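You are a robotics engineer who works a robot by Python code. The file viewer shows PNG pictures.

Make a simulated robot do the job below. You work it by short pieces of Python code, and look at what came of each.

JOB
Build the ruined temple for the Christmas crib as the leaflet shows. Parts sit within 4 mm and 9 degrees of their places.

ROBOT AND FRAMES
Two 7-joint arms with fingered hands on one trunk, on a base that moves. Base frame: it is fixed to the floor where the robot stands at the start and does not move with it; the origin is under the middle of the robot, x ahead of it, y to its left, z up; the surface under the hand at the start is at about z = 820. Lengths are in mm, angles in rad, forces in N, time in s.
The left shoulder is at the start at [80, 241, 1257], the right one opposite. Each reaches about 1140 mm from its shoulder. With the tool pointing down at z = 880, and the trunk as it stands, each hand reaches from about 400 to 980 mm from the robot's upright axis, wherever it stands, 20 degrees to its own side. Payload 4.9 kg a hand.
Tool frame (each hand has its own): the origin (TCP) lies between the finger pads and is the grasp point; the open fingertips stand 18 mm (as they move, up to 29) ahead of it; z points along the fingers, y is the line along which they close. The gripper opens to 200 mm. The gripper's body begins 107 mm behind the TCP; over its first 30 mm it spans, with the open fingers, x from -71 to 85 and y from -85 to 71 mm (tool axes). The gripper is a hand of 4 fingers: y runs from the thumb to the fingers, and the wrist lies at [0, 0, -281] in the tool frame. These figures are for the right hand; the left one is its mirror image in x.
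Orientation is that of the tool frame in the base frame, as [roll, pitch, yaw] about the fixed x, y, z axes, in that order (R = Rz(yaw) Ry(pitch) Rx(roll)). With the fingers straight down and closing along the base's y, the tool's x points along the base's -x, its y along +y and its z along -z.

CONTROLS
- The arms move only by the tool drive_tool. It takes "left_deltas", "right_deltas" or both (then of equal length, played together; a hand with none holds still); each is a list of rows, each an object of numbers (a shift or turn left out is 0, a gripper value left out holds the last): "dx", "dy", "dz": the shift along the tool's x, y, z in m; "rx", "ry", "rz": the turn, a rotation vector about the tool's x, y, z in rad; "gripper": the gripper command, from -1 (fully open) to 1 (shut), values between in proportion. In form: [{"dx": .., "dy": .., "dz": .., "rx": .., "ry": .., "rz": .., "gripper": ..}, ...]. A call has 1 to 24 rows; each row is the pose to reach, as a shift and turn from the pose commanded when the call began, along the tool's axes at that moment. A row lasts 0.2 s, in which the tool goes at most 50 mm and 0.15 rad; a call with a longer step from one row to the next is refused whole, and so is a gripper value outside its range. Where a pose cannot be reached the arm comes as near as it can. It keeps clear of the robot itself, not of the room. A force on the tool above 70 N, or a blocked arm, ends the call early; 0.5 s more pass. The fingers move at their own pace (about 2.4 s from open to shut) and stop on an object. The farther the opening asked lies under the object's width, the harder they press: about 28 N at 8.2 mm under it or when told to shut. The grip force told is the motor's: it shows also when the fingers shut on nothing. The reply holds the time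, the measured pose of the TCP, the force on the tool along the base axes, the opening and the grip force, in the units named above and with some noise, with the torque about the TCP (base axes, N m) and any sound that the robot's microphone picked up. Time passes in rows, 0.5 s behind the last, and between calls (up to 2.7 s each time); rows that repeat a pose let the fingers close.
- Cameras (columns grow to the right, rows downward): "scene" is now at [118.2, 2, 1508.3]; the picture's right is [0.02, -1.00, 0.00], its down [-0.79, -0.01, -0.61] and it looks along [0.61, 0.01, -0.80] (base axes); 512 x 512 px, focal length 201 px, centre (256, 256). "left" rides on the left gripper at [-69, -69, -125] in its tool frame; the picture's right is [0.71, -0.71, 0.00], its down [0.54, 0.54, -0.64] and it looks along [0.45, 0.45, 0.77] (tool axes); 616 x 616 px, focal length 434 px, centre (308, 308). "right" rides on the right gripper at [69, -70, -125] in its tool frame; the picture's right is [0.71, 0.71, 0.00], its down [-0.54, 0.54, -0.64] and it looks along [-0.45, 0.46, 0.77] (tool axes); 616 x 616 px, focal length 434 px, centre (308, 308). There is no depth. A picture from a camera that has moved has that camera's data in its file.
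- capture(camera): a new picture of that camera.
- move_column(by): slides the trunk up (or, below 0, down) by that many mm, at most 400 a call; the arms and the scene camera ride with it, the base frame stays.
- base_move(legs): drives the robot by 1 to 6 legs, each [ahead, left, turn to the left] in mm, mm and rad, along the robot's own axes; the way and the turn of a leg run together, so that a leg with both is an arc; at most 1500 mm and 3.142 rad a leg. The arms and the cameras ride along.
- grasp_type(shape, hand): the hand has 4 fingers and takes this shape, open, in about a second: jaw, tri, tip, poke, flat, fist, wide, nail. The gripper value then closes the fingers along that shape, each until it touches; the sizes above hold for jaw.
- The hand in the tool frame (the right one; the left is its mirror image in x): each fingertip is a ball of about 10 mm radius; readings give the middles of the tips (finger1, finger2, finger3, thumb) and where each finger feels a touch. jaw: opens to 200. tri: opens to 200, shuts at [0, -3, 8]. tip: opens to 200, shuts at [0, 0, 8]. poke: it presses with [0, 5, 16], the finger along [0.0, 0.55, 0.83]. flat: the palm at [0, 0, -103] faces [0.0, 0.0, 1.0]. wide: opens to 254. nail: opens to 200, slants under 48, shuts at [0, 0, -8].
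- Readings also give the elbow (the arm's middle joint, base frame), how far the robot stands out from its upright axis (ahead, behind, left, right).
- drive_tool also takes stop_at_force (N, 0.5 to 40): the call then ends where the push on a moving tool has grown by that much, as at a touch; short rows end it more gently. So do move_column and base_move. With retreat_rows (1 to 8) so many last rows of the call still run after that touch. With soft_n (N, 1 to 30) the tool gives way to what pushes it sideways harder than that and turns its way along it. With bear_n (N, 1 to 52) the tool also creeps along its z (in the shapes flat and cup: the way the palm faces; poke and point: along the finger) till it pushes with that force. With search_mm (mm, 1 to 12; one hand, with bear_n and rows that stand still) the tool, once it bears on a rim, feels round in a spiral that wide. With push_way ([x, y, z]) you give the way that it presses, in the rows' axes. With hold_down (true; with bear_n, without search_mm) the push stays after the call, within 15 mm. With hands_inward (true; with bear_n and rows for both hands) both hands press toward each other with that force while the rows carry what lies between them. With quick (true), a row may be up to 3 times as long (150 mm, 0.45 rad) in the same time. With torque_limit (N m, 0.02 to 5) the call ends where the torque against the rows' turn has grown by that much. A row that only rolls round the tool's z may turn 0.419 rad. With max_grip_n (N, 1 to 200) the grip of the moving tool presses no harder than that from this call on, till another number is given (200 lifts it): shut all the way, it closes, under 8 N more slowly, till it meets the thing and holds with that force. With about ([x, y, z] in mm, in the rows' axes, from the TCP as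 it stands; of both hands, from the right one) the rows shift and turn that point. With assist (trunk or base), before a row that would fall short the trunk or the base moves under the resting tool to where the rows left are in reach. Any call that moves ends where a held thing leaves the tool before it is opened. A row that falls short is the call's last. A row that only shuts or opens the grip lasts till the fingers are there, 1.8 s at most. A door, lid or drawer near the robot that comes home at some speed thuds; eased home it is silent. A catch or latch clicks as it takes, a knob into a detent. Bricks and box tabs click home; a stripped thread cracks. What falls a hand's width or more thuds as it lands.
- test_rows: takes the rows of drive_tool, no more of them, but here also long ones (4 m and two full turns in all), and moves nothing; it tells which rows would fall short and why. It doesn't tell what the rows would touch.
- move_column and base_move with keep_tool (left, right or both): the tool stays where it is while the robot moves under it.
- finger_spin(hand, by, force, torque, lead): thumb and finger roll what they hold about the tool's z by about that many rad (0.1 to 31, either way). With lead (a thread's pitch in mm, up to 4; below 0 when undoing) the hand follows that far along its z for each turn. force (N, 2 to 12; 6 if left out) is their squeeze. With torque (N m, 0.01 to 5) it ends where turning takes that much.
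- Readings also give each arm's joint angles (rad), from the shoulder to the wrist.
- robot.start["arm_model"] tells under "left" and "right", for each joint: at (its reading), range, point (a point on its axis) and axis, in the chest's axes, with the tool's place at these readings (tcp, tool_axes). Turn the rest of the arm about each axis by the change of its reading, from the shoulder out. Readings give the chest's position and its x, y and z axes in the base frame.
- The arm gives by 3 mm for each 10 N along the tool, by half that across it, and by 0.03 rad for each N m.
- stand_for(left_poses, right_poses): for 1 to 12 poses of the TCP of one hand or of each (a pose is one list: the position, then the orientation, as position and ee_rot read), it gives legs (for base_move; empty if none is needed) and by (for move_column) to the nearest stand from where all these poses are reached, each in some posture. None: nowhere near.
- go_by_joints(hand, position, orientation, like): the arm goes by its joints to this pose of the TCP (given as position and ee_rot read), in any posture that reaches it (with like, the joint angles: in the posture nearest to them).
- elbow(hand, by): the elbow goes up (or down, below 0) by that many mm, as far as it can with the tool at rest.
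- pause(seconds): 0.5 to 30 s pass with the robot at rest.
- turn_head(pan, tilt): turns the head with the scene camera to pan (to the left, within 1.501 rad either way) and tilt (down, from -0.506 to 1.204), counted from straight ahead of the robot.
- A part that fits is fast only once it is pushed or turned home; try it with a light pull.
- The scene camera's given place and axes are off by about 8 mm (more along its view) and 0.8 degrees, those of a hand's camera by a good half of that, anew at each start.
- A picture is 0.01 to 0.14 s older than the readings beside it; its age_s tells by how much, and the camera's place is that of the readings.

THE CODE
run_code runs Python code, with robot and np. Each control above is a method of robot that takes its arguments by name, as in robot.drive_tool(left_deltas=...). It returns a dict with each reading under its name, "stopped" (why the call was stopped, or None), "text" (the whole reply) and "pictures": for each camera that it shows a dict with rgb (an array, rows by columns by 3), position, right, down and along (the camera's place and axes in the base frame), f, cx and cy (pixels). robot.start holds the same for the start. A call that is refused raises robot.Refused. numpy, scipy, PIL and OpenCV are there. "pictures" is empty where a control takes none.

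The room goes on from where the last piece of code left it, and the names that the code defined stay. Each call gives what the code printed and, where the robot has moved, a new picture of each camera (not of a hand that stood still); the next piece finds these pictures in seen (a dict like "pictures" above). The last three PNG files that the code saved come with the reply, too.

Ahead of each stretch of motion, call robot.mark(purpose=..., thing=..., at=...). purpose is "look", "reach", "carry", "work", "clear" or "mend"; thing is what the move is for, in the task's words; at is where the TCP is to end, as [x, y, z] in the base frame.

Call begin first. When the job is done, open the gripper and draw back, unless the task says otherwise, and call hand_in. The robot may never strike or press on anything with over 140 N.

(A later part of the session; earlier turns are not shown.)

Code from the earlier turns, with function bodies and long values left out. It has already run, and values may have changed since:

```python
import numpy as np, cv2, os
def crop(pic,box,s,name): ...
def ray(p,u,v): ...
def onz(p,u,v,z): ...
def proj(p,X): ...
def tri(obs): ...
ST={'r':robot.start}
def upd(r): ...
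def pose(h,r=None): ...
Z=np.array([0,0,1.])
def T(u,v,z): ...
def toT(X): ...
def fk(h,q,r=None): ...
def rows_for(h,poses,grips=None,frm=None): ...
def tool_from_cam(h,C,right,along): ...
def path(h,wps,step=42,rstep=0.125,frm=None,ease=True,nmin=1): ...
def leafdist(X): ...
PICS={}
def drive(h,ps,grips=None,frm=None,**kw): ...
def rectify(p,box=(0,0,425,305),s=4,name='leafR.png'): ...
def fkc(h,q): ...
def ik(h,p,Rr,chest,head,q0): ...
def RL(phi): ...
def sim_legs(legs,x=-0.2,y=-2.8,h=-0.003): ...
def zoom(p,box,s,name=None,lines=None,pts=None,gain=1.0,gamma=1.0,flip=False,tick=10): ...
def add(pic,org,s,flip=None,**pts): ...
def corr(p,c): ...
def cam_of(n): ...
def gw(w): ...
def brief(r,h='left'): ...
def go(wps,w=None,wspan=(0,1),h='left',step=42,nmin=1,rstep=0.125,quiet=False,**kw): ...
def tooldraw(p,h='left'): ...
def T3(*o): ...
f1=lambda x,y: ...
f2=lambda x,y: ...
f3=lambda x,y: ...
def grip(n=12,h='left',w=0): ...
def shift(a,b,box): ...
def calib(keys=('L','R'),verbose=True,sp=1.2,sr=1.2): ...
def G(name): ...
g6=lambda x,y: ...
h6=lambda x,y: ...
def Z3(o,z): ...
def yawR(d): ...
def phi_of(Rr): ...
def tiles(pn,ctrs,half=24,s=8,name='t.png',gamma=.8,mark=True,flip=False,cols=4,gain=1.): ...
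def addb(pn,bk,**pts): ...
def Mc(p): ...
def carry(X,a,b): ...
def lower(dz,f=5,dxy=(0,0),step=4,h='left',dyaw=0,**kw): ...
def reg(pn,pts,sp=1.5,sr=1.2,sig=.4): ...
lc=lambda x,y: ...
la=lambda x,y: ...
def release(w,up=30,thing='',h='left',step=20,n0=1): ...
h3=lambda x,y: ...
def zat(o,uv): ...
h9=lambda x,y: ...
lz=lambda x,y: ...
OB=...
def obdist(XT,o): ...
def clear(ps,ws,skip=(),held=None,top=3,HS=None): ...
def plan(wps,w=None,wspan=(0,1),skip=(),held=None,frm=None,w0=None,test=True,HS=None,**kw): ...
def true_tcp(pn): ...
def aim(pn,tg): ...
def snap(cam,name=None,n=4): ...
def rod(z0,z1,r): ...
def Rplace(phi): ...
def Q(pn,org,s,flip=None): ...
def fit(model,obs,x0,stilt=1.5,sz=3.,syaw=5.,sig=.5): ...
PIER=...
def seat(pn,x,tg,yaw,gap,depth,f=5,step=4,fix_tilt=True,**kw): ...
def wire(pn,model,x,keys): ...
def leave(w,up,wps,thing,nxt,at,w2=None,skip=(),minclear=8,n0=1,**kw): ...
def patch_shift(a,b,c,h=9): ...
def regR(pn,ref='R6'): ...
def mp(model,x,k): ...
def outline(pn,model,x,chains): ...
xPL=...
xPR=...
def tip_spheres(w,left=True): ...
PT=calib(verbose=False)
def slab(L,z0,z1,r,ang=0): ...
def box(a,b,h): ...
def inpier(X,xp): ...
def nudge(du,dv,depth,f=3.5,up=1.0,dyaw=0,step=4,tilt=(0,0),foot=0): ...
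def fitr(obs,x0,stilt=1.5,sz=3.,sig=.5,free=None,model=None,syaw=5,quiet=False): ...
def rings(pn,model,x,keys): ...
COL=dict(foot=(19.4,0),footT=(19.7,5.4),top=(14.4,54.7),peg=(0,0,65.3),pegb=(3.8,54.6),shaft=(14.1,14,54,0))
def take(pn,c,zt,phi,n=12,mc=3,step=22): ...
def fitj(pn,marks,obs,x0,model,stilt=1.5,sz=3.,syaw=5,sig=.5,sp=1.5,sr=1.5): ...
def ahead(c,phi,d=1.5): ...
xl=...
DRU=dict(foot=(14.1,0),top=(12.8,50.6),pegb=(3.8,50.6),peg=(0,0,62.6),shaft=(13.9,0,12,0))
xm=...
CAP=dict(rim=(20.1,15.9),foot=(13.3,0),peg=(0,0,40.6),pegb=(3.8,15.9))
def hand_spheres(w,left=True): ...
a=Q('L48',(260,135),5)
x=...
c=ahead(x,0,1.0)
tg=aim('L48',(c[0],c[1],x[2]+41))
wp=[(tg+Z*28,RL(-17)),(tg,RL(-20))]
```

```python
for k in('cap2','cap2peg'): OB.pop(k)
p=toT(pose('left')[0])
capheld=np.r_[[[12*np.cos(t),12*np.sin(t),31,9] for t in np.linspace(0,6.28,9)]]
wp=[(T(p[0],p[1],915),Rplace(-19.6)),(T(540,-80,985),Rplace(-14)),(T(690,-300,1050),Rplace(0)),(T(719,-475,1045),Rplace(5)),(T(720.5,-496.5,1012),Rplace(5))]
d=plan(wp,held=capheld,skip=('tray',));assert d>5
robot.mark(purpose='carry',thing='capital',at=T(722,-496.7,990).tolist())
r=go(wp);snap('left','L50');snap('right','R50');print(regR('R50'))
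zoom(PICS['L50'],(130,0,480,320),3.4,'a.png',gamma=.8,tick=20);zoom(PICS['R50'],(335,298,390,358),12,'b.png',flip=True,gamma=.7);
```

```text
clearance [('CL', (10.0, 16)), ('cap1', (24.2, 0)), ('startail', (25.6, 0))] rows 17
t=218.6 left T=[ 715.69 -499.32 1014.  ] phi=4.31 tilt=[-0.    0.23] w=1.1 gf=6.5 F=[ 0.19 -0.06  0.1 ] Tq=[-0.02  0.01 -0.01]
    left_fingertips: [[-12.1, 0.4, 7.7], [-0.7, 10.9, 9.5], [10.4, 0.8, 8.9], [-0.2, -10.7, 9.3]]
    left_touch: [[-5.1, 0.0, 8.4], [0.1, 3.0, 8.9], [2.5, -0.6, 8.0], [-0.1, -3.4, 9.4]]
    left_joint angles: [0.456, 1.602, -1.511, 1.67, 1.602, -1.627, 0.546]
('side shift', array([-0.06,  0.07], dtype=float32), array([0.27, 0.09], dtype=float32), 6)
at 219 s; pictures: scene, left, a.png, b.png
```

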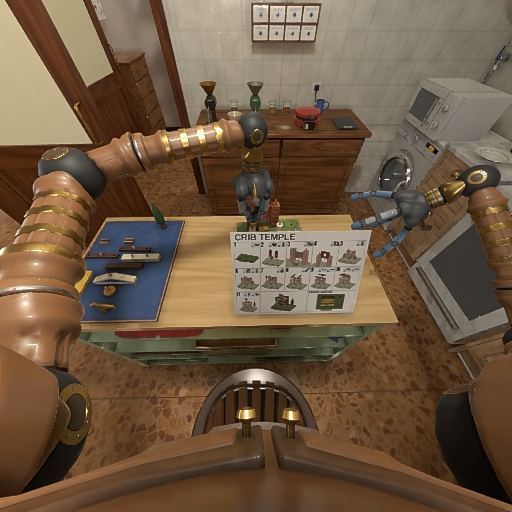

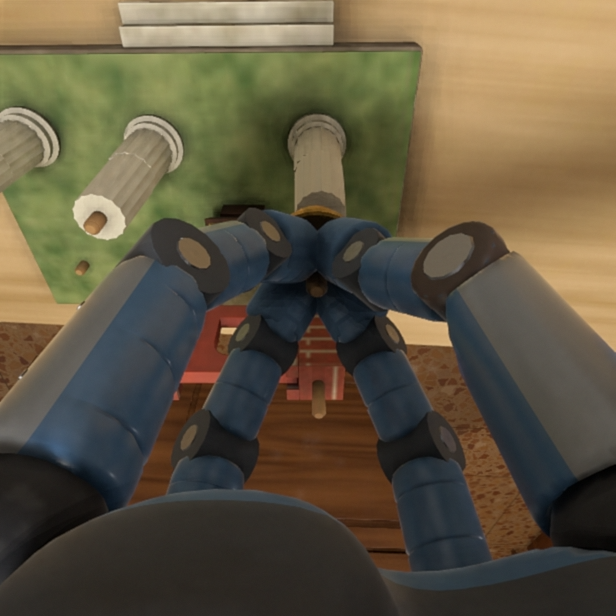

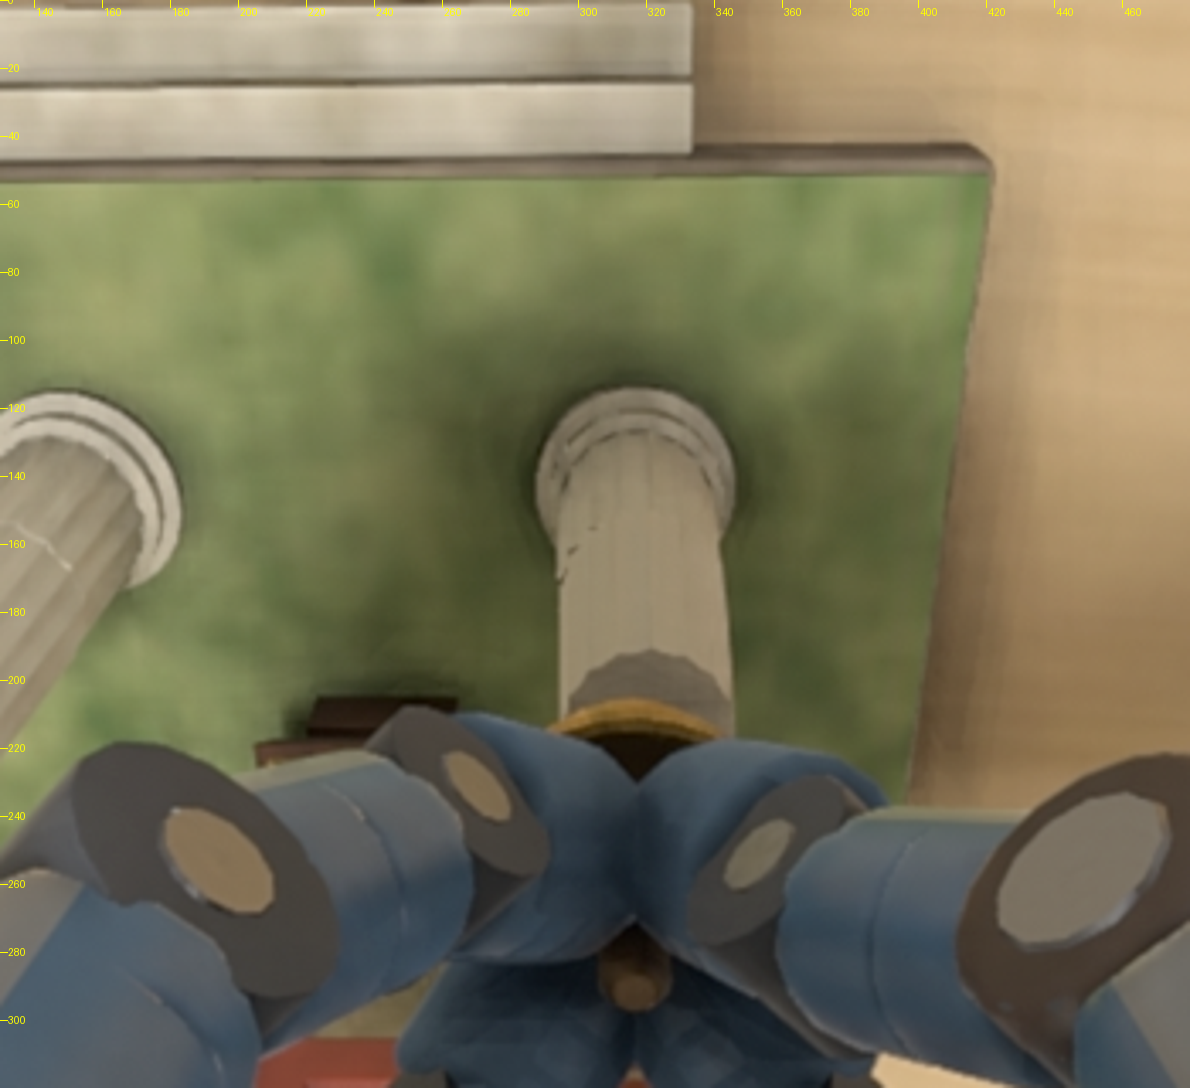

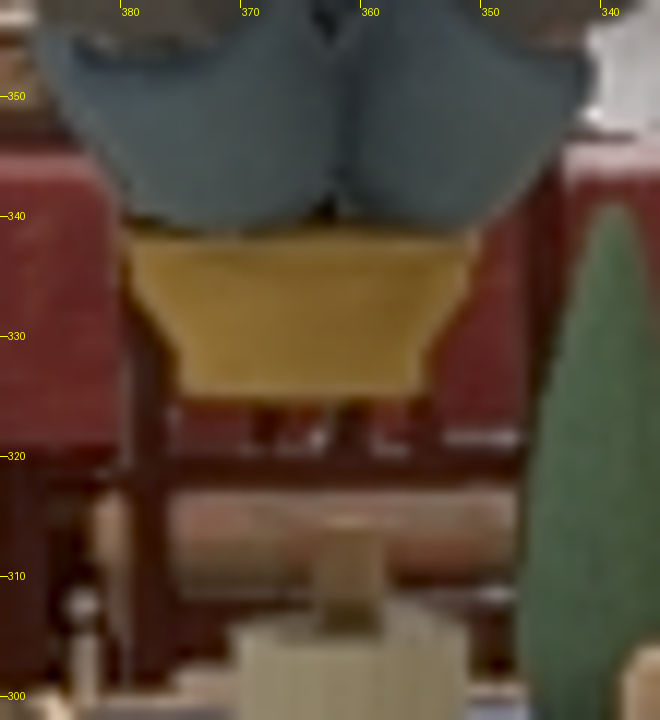

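```python
import inspect
np.set_printoptions(precision=2,suppress=True,linewidth=160)
for k,v in PT.items(): print(k,np.round(v,1),end='; ')
print()
for k,v in OB.items(): print(k,v)
print(CAP);print(DRU);print(COL);print(PIER)
print({k:v for k,v in ST.items() if k!='r'})
print(list(PICS.keys()))
print(xl,xm,xPL,xPR)
```

```text
aFR [ 670.5 -105.4  847.5]; aNR [ 644.6 -105.8  847.3]; aNL [642.4  43.2 849.1]; aFL [668.8  43.9 848.3]; b1R [705.1 -38.4 839.5]; b1L [708.7  68.9 838.5]; b2R [671.8  84.  840.1]; m1 [ 735.  -112.4  860.4]; m2 [ 714.7 -149.1  860. ]; m3 [ 693.9 -137.4  860.4]; m4 [ 714.  -100.6  861.2]; pFR [563.2 -43.7 840.6]; pNR [539.1 -43.5 840.5]; pFL [563.4 112.2 841.3]; pNL [539.9 111.6 842.6]; kFL [626.5  95.4 843.9]; kNL [605.7  96.4 843.1]; kFR [627.1 -46.5 842.6]; kNR [605.  -45.7 838.7]; rF [577.9 165.3 841.7]; rN [467.8 165.8 840.8]; rFR [593.8 139.1 839.6]; rFL [594.3 192.3 840.7]; rNL [450.7 192.1 841.5]; rNR [450.4 140.1 839.4]; b2L [673.2 191.1 839.2]; cR [ 731.8 -688.9  856.6]; cM [ 730.1 -605.9  856.6]; cL [ 721.5 -496.6  856.1]; tr [ 836.1 -680.4  856.1]; pR [ 836.7 -597.3  856.1]; mg [ 782.6 -546.5  856.3]; pL [ 827.9 -488.2  855.8]; BR [ 881.5 -716.4  843.3]; BL [ 859.  -422.1  842.5]; FL [ 663.4 -438.9  843.9]; s1 [ 675.7 -620.2  835.9]; s2 [ 665.3 -620.5  836.3]; s3 [ 665.4 -490.9  836.1]; s4 [ 655.3 -492.8  836.5]; s5 [ 654.4 -621.6  827.9]; s6 [ 644.  -493.8  828.4]; FR [ 687.6 -732.2  844. ]; tPB [796.1  53.4 974.2]; tB [759.7 -30.6 894.9]; tC [ 544.9 -125.4  894.4]; tT [845.6 -73.5 969.3]; fNR [ 438.8 -115.   950.1]; fNL [446.7 -84.4 951.1]; fRo [ 473.8 -123.8  950.2]; fRi [ 476.3 -113.9  949.9]; fLi [ 479.  -102.8  949.9]; fLo [481.3 -93.5 950.3]; fT [ 458.5 -103.6  974.8]; fbNR [ 439.1 -114.4  826. ]; wNR [750.3  14.2 892.6]; wFR [760.3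  14.8 892.2]; wFL [759.4  98.8 893.1]; wNL [749.8  98.4 892.7]; wbNR [750.   16.3 827.4]; wbNL [749.3  98.4 827.5]; sNR [750.3 120.  877.8]; sFR [759.2 119.6 878.3]; sFL [757.5 202.1 880.2]; sNL [749.2 202.5 878.8]; sbNR [749.3 119.8 828. ]; stT [819.7 149.3 859.8]; 
tree (844.5, -73, 17, 17, 0, 828, 970, 1)
beam1 (706.8, 16.6, 9.5, 64, -1.9, 828, 839, 0)
beam2 (672, 139, 9.5, 64, -0.5, 828, 839, 0)
arch (656.2, -29.8, 13, 75, 0.7, 828, 847.5, 0)
back (615.5, 26.5, 11, 70, 0, 828, 843.5, 0)
roof (521.5, 167, 72, 27, 0, 828, 848, 0)
cap1 (503, 33.4, 20, 20, 0, 828, 844.5, 1)
base (772.5, -577.5, 99, 148, 4.9, 820, 844, 0)
manger (782.4, -547.2, 14, 24, 4.9, 844, 876, 0)
tray (647, 20, 255, 190, 0, 820, 829, 0)
PL (828.3, -490.6, 16, 18, 4.9, 844, 966, 0)
PLpeg (828.1, -488.7, 4, 4, 0, 966, 991, 1)
PR (836.7, -595.9, 16, 18, 4.9, 844, 966, 0)
PRpeg (836.9, -597.8, 4, 4, 0, 966, 991, 1)
WALL (831.8, -543.1, 4.5, 42, 4.7, 844, 961, 0)
CL (722, -496.7, 15, 15, 0, 844, 962, 1)
CM (730.6, -606.3, 15, 15, 0, 844, 962, 1)
CR (731.8, -688.9, 15, 15, 0, 844, 934, 1)
ped0 (550.8, 33.9, 12.4, 77.7, -0.3, 828, 845.3875, 0)
ped1 (550.8, 33.9, 12.4, 67.9875, -0.3, 828, 849.075, 0)
ped2 (550.8, 33.9, 12.4, 58.275000000000006, -0.3, 828, 852.7625, 0)
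ped3 (550.8, 33.9, 12.4, 48.5625, -0.3, 828, 856.45, 0)
ped4 (550.8, 33.9, 12.4, 38.85, -0.3, 828, 860.1375, 0)
ped5 (550.8, 33.9, 12.4, 29.137500000000003, -0.3, 828, 863.825, 0)
ped6 (550.8, 33.9, 12.4, 19.425, -0.3, 828, 867.5125, 0)
ped7 (550.8, 33.9, 12.4, 9.7125, -0.3, 828, 871.2, 0)
pedpeg (551.5, 33.6, 4.5, 4.5, 0, 860, 883, 0)
star (435, 37, 4, 19, 0, 828, 885, 0)
startail (435, 0, 4, 19, 0, 828, 872, 0)
starblock (433.8, 25.5, 9, 9, 0, 828, 847, 0)
cap1peg (503, 33.4, 4, 4, 0, 828, 869, 1)
{'rim': (20.1, 15.9), 'foot': (13.3, 0), 'peg': (0, 0, 40.6), 'pegb': (3.8, 15.9)}
{'foot': (14.1, 0), 'top': (12.8, 50.6), 'pegb': (3.8, 50.6), 'peg': (0, 0, 62.6), 'shaft': (13.9, 0, 12, 0)}
{'foot': (19.0, 0.3), 'footT': (19.7, 5.4), 'top': (14.4, 54.7), 'peg': (0, 0, 66.2), 'pegb': (3.8, 54.6), 'shaft': (14.1, 14, 54, 0)}
{'bNR': (-16, -15.8, 0), 'bNL': (-16, 15.8, 0), 'bRo': (19.8, -15.6, 0), 'bLo': (19.8, 15.6, 0), 'bRi': (19.8, -5.7, 0), 'bLi': (19.8, 5.7, 0), 'tNR': (-16, -15.8, 122), 'tNL': (-16, 15.8, 122), 'tRo': (19.8, -15.6, 122), 'tLo': (19.8, 15.6, 122), 'tRi': (19.8, -5.7, 122), 'tLi': (19.8, 5.7, 122), 'peg': (0, 0, 146.5), 'gL': (12.3, 5.7, 122), 'gR': (12.3, -5.7, 122)}
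{'wleft': 1.1, 'Rg': Rotation.from_matrix(array([[ 0.72,  0.7 , -0.  ],
                            [ 0.7 , -0.72,  0.  ],
                            [ 0.  , -0.  , -1.  ]])), 'zg': 922.7, 'dphi': np.float64(45.30022906070671), 'idle': (120, 4)}
['R0', 'L0', 'S0', 'leaf1', 'S1', 'L1', 'R1', 'S2', 'L2', 'R2', 'S3', 'L3', 'R3', 'L4', 'L5', 'L6', 'R6', 'L7', 'R7', 'R8', 'L8', 'R9', 'L9', 'L10', 'L11', 'L12', 'R12', 'R13', 'L13', 'L14', 'R14', 'L15', 'L16', 'R16', 'R17', 'L17', 'R18', 'L18', 'L19', 'L20', 'L21', 'R21', 'L22', 'R22', 'R23', 'R24', 'L24', 'L25', 'L26', 'L27', 'R27', 'L28', 'R28', 'L29', 'R29', 'L30', 'R30', 'L31', 'R31', 'R32', 'L32', 'L33', 'R33', 'L34', 'R34', 'R35', 'L35', 'L36', 'R36', 'L37', 'R37', 'R38', 'L38', 'L39', 'R39', 'L40', 'R40', 'R41', 'L41', 'L42', 'R42', 'L43', 'R43', 'R44', 'L44', 'L45', 'R45', 'L46', 'R46', 'R47', 'L47', 'S47', 'L48', 'R48', 'L49', 'L50', 'R50']
[ 722.53 -496.84  844.82    0.99    0.04   -0.  ] [ 730.65 -606.36  844.69   -0.45    0.06   -0.  ] [ 827.5  -488.37  844.57  -85.73   -0.02   -0.16] [ 836.14 -597.22  844.86   94.49    0.03   -0.11]
at 219 s; pictures: none, as the robot has not moved
```

```python
a=Q('L50',(130,0),3.4);b=Q('R50',(335,298),12,(660,720))
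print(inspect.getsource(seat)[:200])
M=dict(CAP);M['rimlo']=(20.1,12.5)
marks=[('s3',a(693,153)),('s4',a(694,84)),('FL',a(992,175)),((xPL[0],xPL[1],991.0),('L50',319,414)),((xm[0],xm[1],962.2),('L50',92,229))]
# drum top ring as additional registration through known column
obs=[('rim',a(635,731)),('peg',a(633,991)),('rim',b(123,236)),('rim',b(481,234)),('foot',b(178,396)),('foot',b(423,396)),('foot',b(300,400))]
x=fitj('L50',marks,obs,[717,-499,975,0,0,0],M)
print(true_tcp('L50'))
col=np.array([xl[0],xl[1],899.1,0,0,0])
zoom(PICS['L50'],(230,110,400,320),5,'a.png',lines=[(l,(255,0,0)) for l in rings('L50',M,x,['rim','foot'])]+rings('L50',DRU,col,['top','foot']),gamma=.8)
zoom(PICS['R50'],(335,298,390,358),12,'b.png',lines=[(l,(255,0,0)) for l in rings('R50',M,x,['rim','foot'])]+rings('R50',DRU,col,['top','pegb']),pts=[proj(G('R50'),T(xl[0],xl[1],961.7))],gamma=.8,flip=True)
```

```text
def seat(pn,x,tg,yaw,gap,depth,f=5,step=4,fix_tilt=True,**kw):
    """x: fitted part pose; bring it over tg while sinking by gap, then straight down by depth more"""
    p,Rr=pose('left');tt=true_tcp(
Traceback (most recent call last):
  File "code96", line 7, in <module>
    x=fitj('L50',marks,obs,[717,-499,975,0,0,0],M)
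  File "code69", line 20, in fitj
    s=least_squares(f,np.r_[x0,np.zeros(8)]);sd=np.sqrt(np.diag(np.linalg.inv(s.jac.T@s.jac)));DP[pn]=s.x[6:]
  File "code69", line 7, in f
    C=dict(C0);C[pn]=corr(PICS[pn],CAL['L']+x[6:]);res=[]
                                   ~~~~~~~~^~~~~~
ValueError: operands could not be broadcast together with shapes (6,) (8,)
at 219 s; pictures: none, as the robot has not moved
```

```python
x=fitj('L50',marks,obs,[717,-499,975,0],M)
print(true_tcp('L50'))
col=np.array([xl[0],xl[1],899.1,0,0,0])
zoom(PICS['L50'],(230,110,400,320),5,'a.png',lines=[(l,(255,0,0)) for l in rings('L50',M,x,['rim','foot'])]+rings('L50',DRU,col,['top','foot']),gamma=.8)
zoom(PICS['R50'],(335,298,390,358),12,'b.png',lines=[(l,(255,0,0)) for l in rings('R50',M,x,['rim','foot'])]+rings('R50',DRU,col,['top','pegb']),pts=[proj(G('R50'),T(xl[0],xl[1],961.7))],gamma=.8,flip=True)
```

```text
fit [ 718.28 -498.12  976.49    0.46    0.38   -2.33] +- [0.42 0.99 0.34 4.98 0.76 1.33] 
 res [-2.1  0.2  1.4  1.  -0.1  1.9  0.1 -0.2] marks [ 1.2  0.8 -0.4  1.6 -0.5  0.2  0.3 -0.1 -0.9 -0.1] dp [-0.5  1.1 -1.4 -3.2 -0.8  0.4]
[ 715.43 -499.49 1015.59]
at 219 s; pictures: a.png, b.png
```

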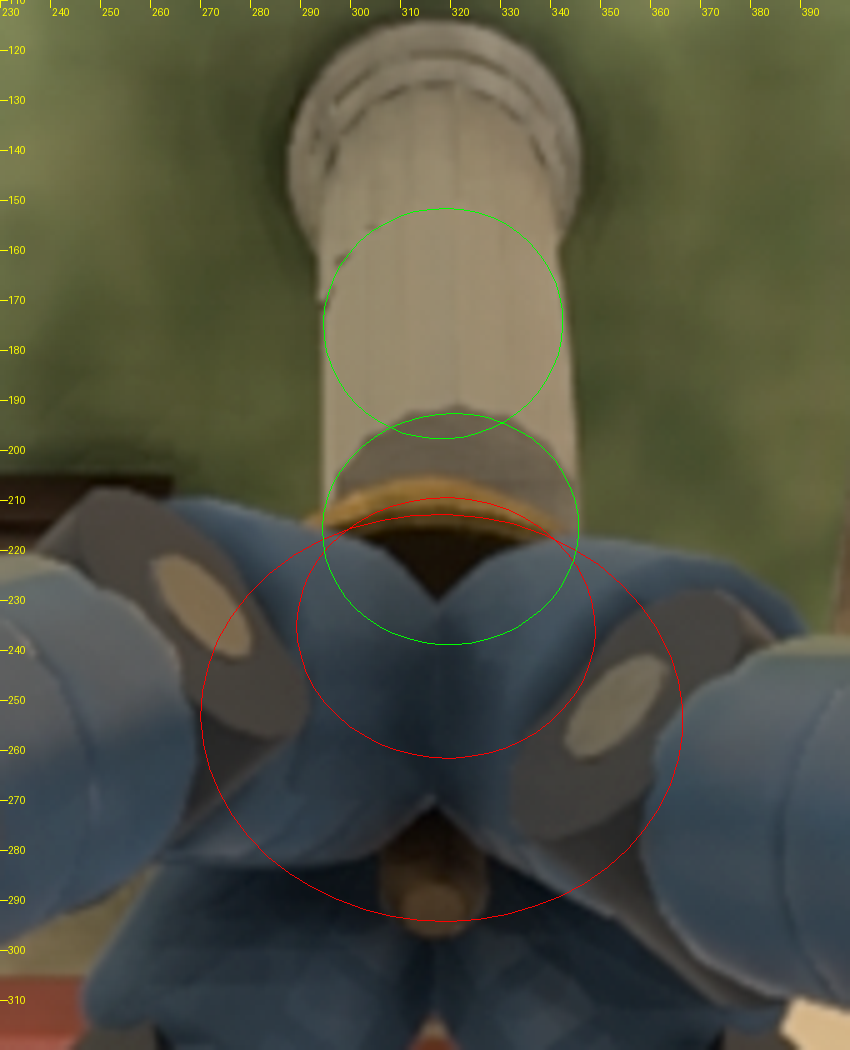

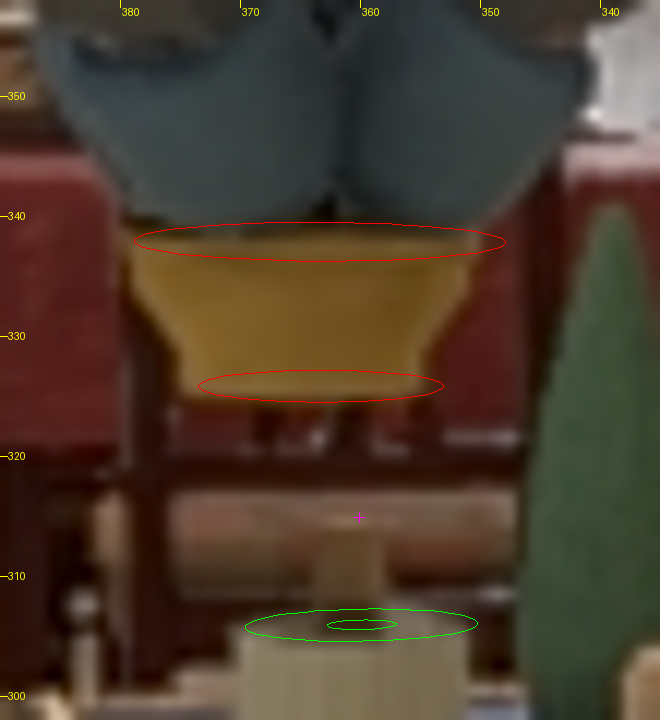

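```python
def shiftR(pn,X,o):
    """shift the principal point of a side picture so that known point X lands on pick o"""
    d=np.array(o[1:])-proj(G(pn),T(*X));PICS[pn]['cx']=PICS[pn]['cx']+d[0];PICS[pn]['cy']=PICS[pn]['cy']+d[1];print('shift',d,'now',np.array(o[1:])-proj(G(pn),T(*X)))
shiftR('R50',(xl[0],xl[1],961.9),b(349,520))
obs=[('rimlo',a(635,699)),('rimlo',('L50',300,210.7)),('rimlo',('L50',335,211.5)),('rim',a(635,731)),('peg',a(633,991)),('rim',b(123,236)),('rim',b(481,234)),('foot',b(178,396)),('foot',b(423,396)),('foot',b(300,400))]
x=fitj('L50',marks,obs,[717,-499,975,0],M)
print(true_tcp('L50'))
zoom(PICS['L50'],(270,180,370,310),8,'a.png',lines=[(l,(255,0,0)) for l in rings('L50',M,x,['rimlo'])]+rings('L50',DRU,col,['top','foot']),gamma=.8,pts=[proj(G('L50'),T(*mp(M,x,'peg')))])
zoom(PICS['R50'],(335,298,390,358),12,'b.png',lines=[(l,(255,0,0)) for l in rings('R50',M,x,['rim','foot'])]+rings('R50',DRU,col,['top','pegb']),pts=[proj(G('R50'),T(xl[0],xl[1],961.7))],gamma=.8,flip=True)
```

```text
shift [ 0.91 -0.39] now [0. 0.]
fit [ 718.12 -499.46  976.83   -0.02    0.37   -0.71] +- [0.35 0.7  0.31 4.59 0.67 0.98] 
 res [ 2.4 -0.2 -0.3 -2.9  0.   0.9  0.5  0.3  1.   0.2 -0.1] marks [ 1.2  0.5 -0.3  1.3 -0.4 -0.1  0.5 -0.3 -1.  -0.6] dp [-0.7  1.5 -1.2 -2.1 -0.5  0.7]
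[ 715.9  -499.6  1015.69]
at 219 s; pictures: a.png, b.png
```

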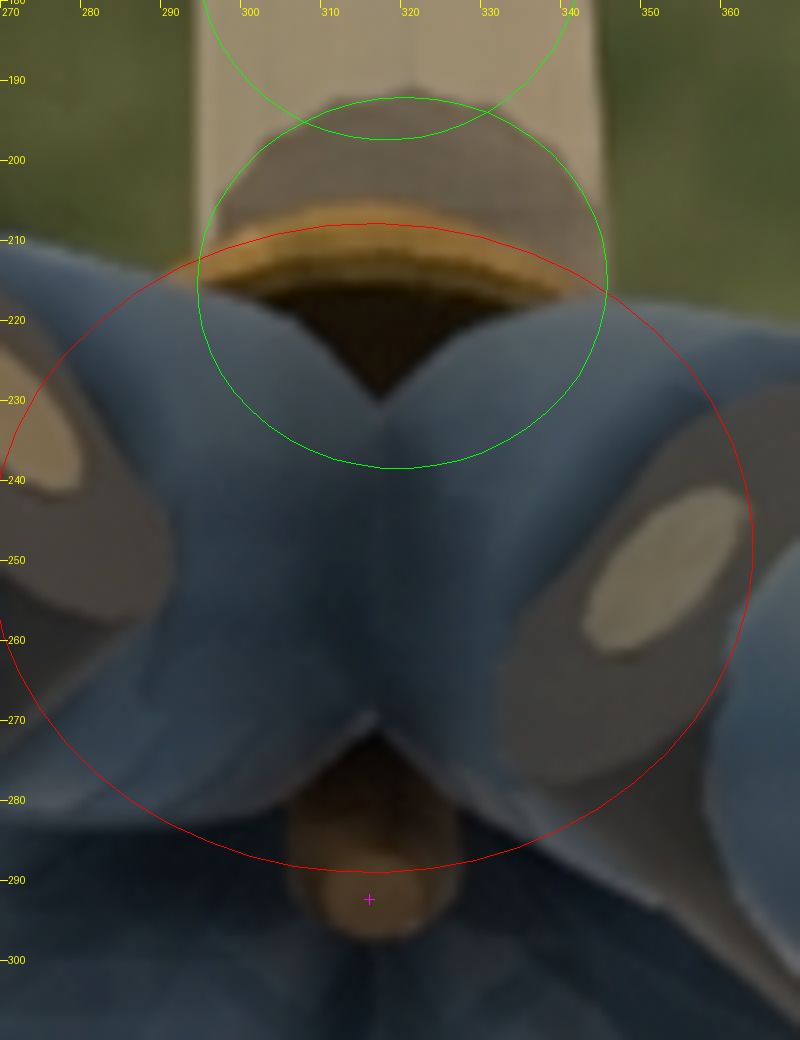

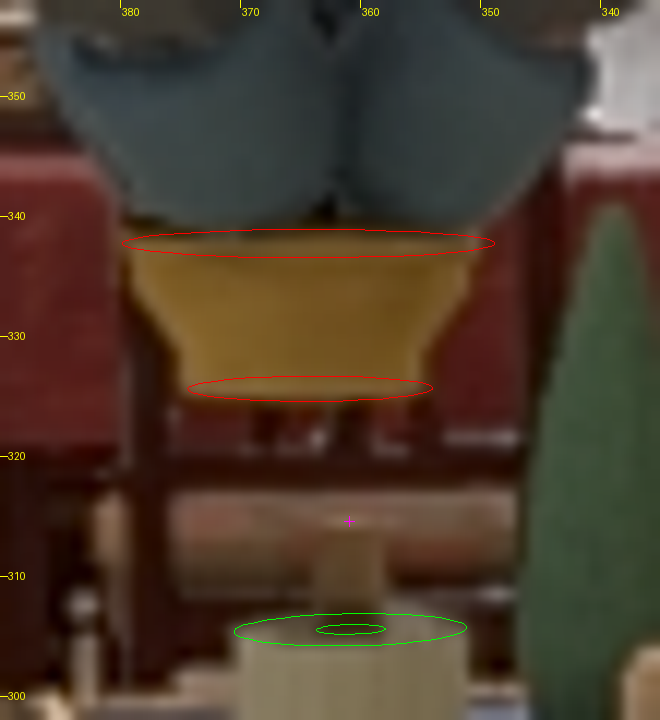

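```python
x=np.array([717.15,-499.6,976.5,0,0,0])
robot.mark(purpose='carry',thing='capital',at=T(722.5,-496.8,989).tolist())
r=seat('L50',x,xl,None,x[2]-964,18,f=4,fix_tilt=False)
snap('right','R51');print(regR('R51'));snap('left','L51')
zoom(PICS['R51'],(325,280,400,360),10,'b.png',flip=True,gamma=.8)
```

```text
shift [5.38 2.76 0.  ] z start 1014.0
STOPPED: stopped in row 9 (left hand): the force on the tool changed by as much as was asked; the commanded pose now lies on the row's line, as far along as the tool got
t=221.1 left T=[ 720.96 -494.98  988.5 ] phi=4.31 tilt=[-0.09  0.3 ] w=1.0 gf=6.0 F=[ 1.01 -0.13  1.4 ] Tq=[ 0.04 -0.01 -0.02]
    left_fingertips: [[-12.1, 0.4, 7.7], [-0.7, 10.9, 9.5], [9.9, -0.3, 8.5], [0.0, -12.0, 9.3]]
    left_touch: [[-5.4, -0.1, 7.9], [-0.5, 3.0, 9.2], [3.3, -1.4, 8.1], [-0.3, -3.8, 9.5]]
    left_joint angles: [0.456, 1.571, -1.543, 1.656, 1.569, -1.6, 0.531]
    stopped in row 9 (left hand): the force on the tool changed by as much as was asked; the commanded pose now lies on the row's line, as far along as the tool got
sank 25.5 foot z ~ 951.0
('side shift', array([0.22, 0.42], dtype=float32), array([0.31, 0.19], dtype=float32), 6)
at 221 s; pictures: scene, left, b.png
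```

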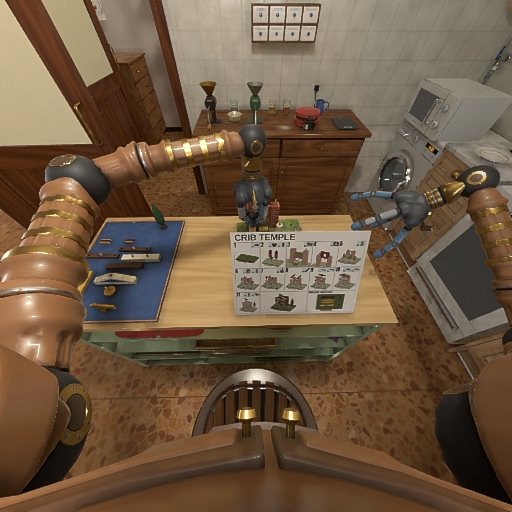

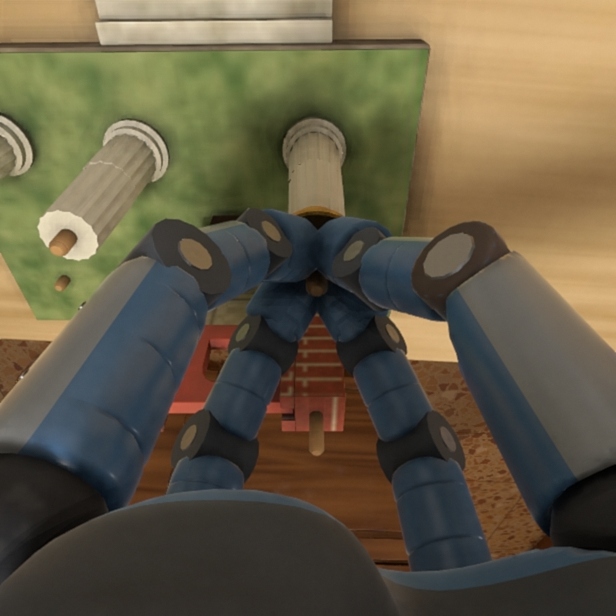

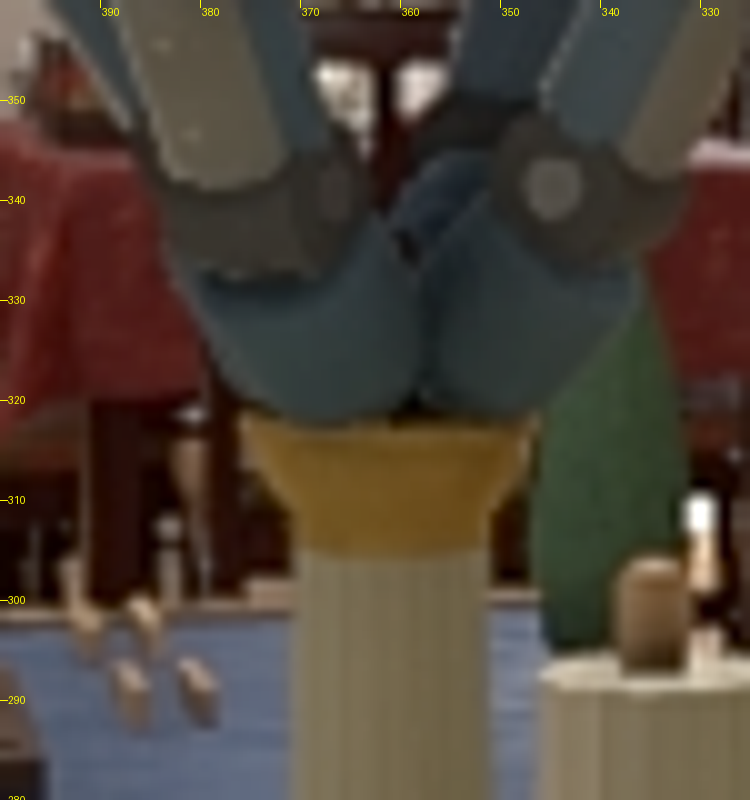

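```python
OB['CL']=(722.5,-496.8,20,20,0,844,966,1);OB['CLpeg']=(722.5,-496.8,4,4,0,966,991,1)
wps=[(T(725,-400,1030),RL(3)),(T(700,-250,1030),RL(2)),(T(560,-30,985),RL(0)),(T(502,33.4,935),RL(0)),(T(502,33.4,915),RL(0))]
p,Rr=pose('left')
print(plan([(p+Z*20,Rr),(p+Z*40,Rr)]+wps,w=50,wspan=(.3,.8),w0=28,skip=('CL','CLpeg'),step=46))
```

```text
clearance [('pedpeg', (23.5, 15)), ('ped7', (26.2, 15)), ('ped6', (26.9, 15))] rows 16
23.5
at 221 s; pictures: scene
```

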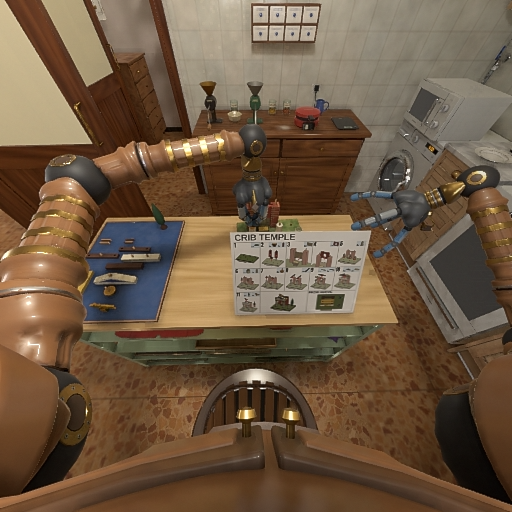

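```python
r=leave(28,40,wps,'capital','capital',(502,33.4,871),w2=50,skip=('CL','CLpeg'),step=46)
snap('left','L52')
c=proj(G('L52'),T(503,33.4,860));print(c)
zoom(PICS['L52'],(190,110,430,350),4,'a.png',gamma=.8,lines=rings('L52',CAP,np.array([503,33.4,828.3,0,0,0]),['rim','pegb']),pts=[proj(G('L52'),T(503,33.4,868.9))])
```

```text
clearance [('pedpeg', (23.5, 15)), ('ped7', (26.2, 15)), ('ped6', (26.9, 15))] rows 16
t=227.9 left T=[501.12  32.66 914.5 ] phi=-0.04 tilt=[ 0.15 -0.31] w=49.6 gf=0.0 F=[0.1  0.28 0.6 ] Tq=[0.02 0.02 0.05]
    left_fingertips: [[-34.8, -0.1, 7.8], [0.1, 33.8, 8.2], [33.9, -0.6, 7.6], [0.3, -35.4, 8.3]]
    left_joint angles: [1.719, 1.433, -1.637, 2.145, 1.419, -1.583, -0.316]
[318.49 217.74]
at 228 s; pictures: scene, left, a.png
```

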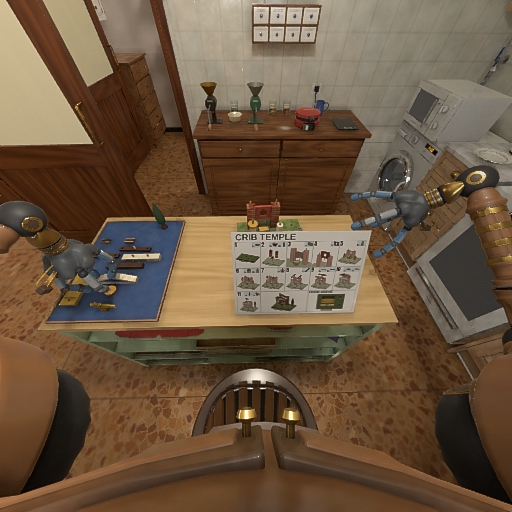

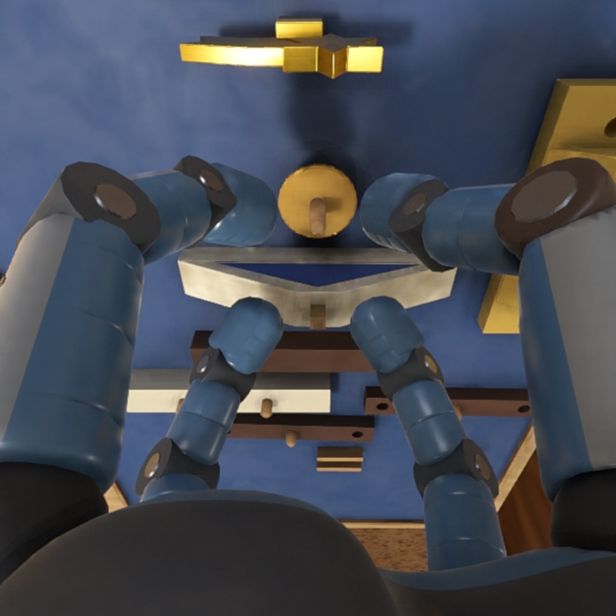

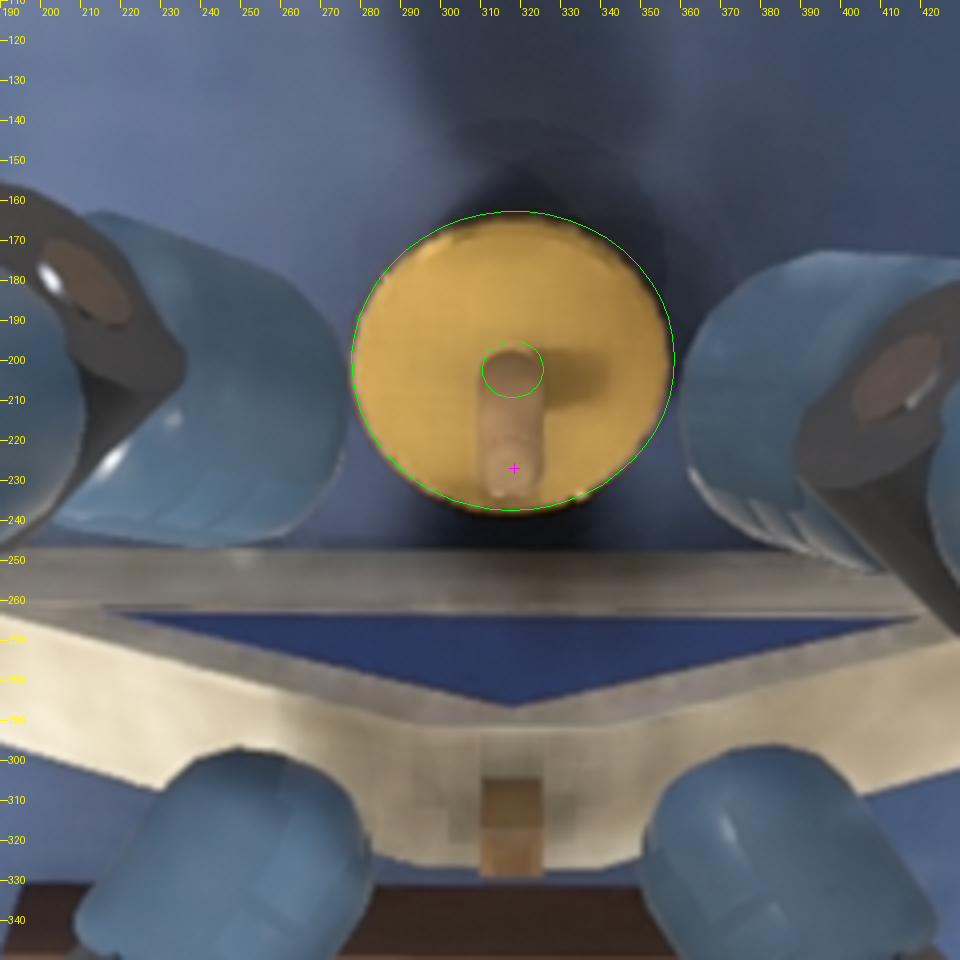

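```python
a=Q('L52',(190,110),4)
x=fitr([('rim',a(353,360)),('rim',a(669,360)),('rim',a(511,218)),('rim',a(511,516)),('peg',a(510,468)),('pegb',a(512,350))],[503,33.4,828.3,0],model=CAP,sz=.3,stilt=.2)
print(true_tcp('L52'), Z3(a(512,722),871.2), Z3(a(511,851),882.5))
c=x[:2].copy()
wp=[(aim('L52',(c[0]-0.3,c[1],890)),RL(0)),(aim('L52',(c[0]-0.3,c[1],870.3)),RL(0))]
plan(wp,w=20,wspan=(0,.5),skip=('cap1','cap1peg'),step=15)
```

```text
fit [503.83  33.05 828.12   1.42  -0.18  -0.04] +- [0.21 0.16 0.29 4.85 0.19 0.19] res [-0.9 -0.5 -0.1  0.3  0.3  1.4 -0.8]
[501.51  32.11 914.28] [537.57  33.58 871.2 ] [549.18  33.54 882.5 ]
clearance [('ped6', (1.6, 3)), ('ped5', (2.8, 3)), ('ped4', (4.6, 3))] rows 4
at 228 s; pictures: scene
```

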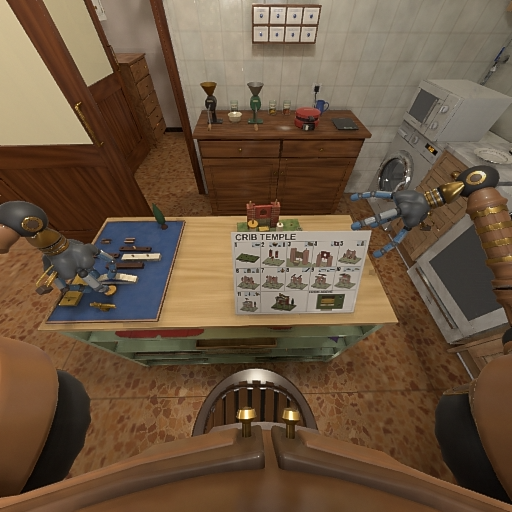

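```python
wp=[(aim('L52',(c[0]-0.6,c[1],890)),RL(0)),(aim('L52',(c[0]-0.6,c[1],871)),RL(0))]
d=plan(wp,w=18,wspan=(0,.5),skip=('cap1','cap1peg'),step=12);assert d>2.5
r=go(wp,w=18,wspan=(0,.45),step=12)
r=grip(9);ST['Rg']=pose('left')[1]
snap('left','L53');zoom(PICS['L53'],(190,130,430,370),4,'a.png',gamma=.8)
```

```text
clearance [('ped6', (2.7, 4)), ('ped5', (4.1, 4)), ('ped4', (5.9, 4))] rows 5
t=229.4 left T=[502.2   33.35 871.  ] phi=0.41 tilt=[0.14 0.1 ] w=19.2 gf=0.1 F=[-0.5   0.38  0.2 ] Tq=[0.01 0.02 0.03]
    left_fingertips: [[-15.9, -0.1, 5.3], [0.3, 17.5, 5.9], [15.3, 0.6, 6.4], [-0.2, -17.6, 7.3]]
    left_joint angles: [1.717, 1.382, -1.707, 2.121, 1.337, -1.552, -0.321]
t=230.5 left T=[502.11  33.38 871.3 ] phi=0.41 tilt=[0.14 0.1 ] w=0.0 gf=9.2 F=[-0.03  0.85 -0.2 ] Tq=[ 0.01 -0.01  0.05]
    left_mean force: [-0.13, 0.21, 0.61]
    left_fingertips: [[-11.5, -0.2, 9.2], [-0.2, 11.3, 9.0], [11.9, 0.0, 8.6], [0.1, -10.5, 8.4]]
    left_touch: [[-3.9, 0.9, 8.6], [0.0, 5.3, 8.3], [4.5, 0.0, 8.8], [-0.1, -3.3, 8.6]]
    left_joint angles: [1.717, 1.382, -1.707, 2.121, 1.337, -1.552, -0.321]
at 230 s; pictures: scene, left, a.png
```

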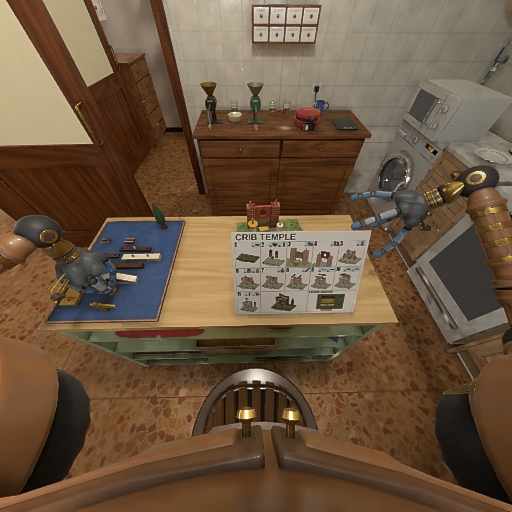

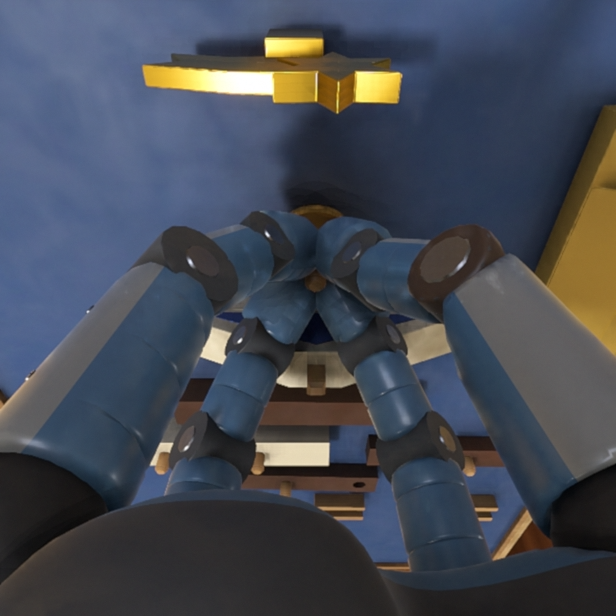

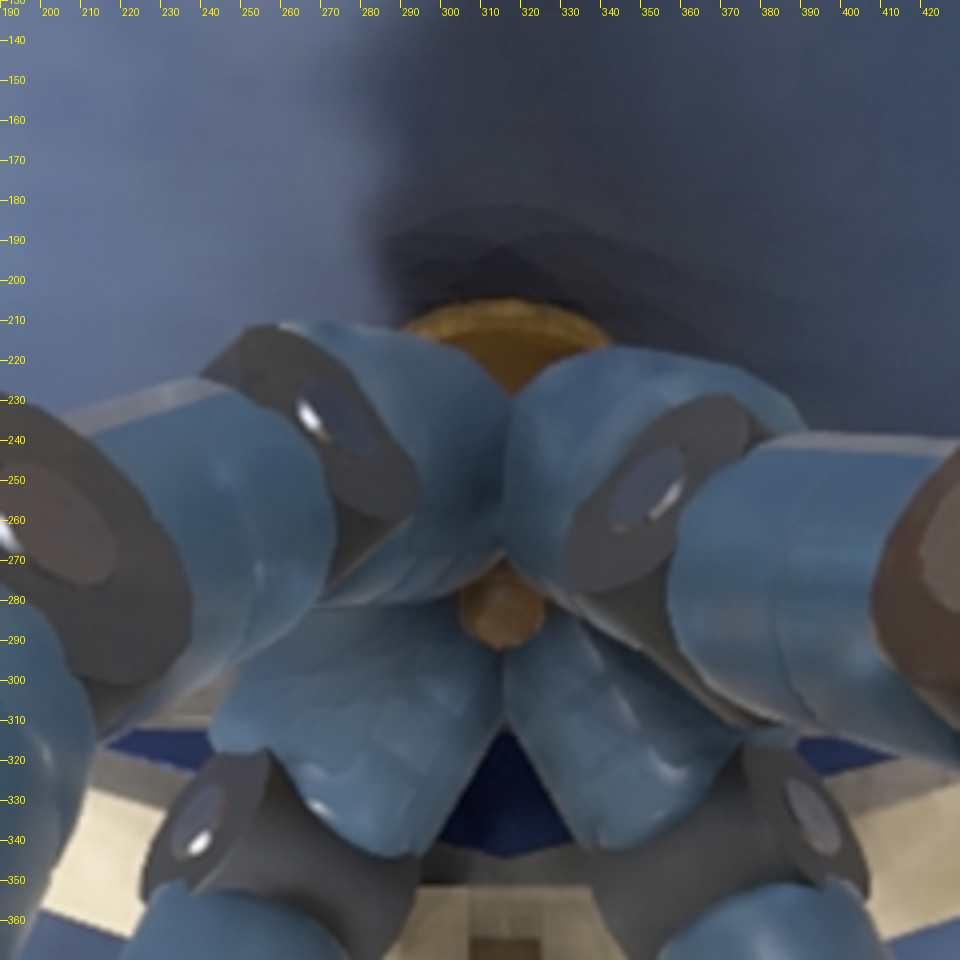

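```python
for k in('cap1','cap1peg'): OB.pop(k,None)
p,Rr=pose('left');R2=Rplace(4.5)
wps=[(p+Z*25,Rr),(p+Z*60,Rr),(T(580,-50,1000),Rplace(1)),(T(700,-250,1052),Rplace(3)),(T(730,-470,1056),R2),(T(732,-585,1045),R2),(T(732,-605,1017),R2)]
held=capheld+np.array([0,0,3,0])
d=plan(wps,held=held,step=46,skip=('tray',)+tuple(f'ped{i}' for i in range(8)));assert d>5
robot.mark(purpose='carry',thing='capital',at=T(730.6,-606.4,992).tolist())
r=go(wps,step=46)
snap('right','R54');print(regR('R54'));snap('left','L54')
zoom(PICS['L54'],(130,0,470,330),3,'a.png',gamma=.8)
print(proj(G('R54'),T(730.6,-606.4,962)))
zoom(PICS['R54'],(305,285,365,350),12,'b.png',flip=True,gamma=.8)
```

```text
clearance [('CM', (12.0, 18)), ('CLpeg', (20.9, 15)), ('pedpeg', (22.5, 0))] rows 19
t=235.4 left T=[ 729.96 -606.56 1015.2 ] phi=4.20 tilt=[-0.09  0.38] w=2.4 gf=8.9 F=[-0.03  0.22  0.  ] Tq=[-0.01  0.   -0.02]
    left_fingertips: [[-10.9, -0.2, 8.8], [-0.1, 13.0, 8.2], [10.5, -0.3, 7.8], [-0.3, -10.5, 7.1]]
    left_touch: [[-3.6, 0.3, 7.8], [-0.3, 4.5, 7.8], [4.5, 0.1, 8.5], [0.3, -2.7, 7.8]]
    left_joint angles: [0.218, 1.609, -1.525, 1.449, 1.6, -1.621, 0.564]
('side shift', array([0.06, 0.19], dtype=float32), array([0.33, 0.21], dtype=float32), 6)
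[335.24 303.96]
at 235 s; pictures: scene, left, a.png, b.png
```

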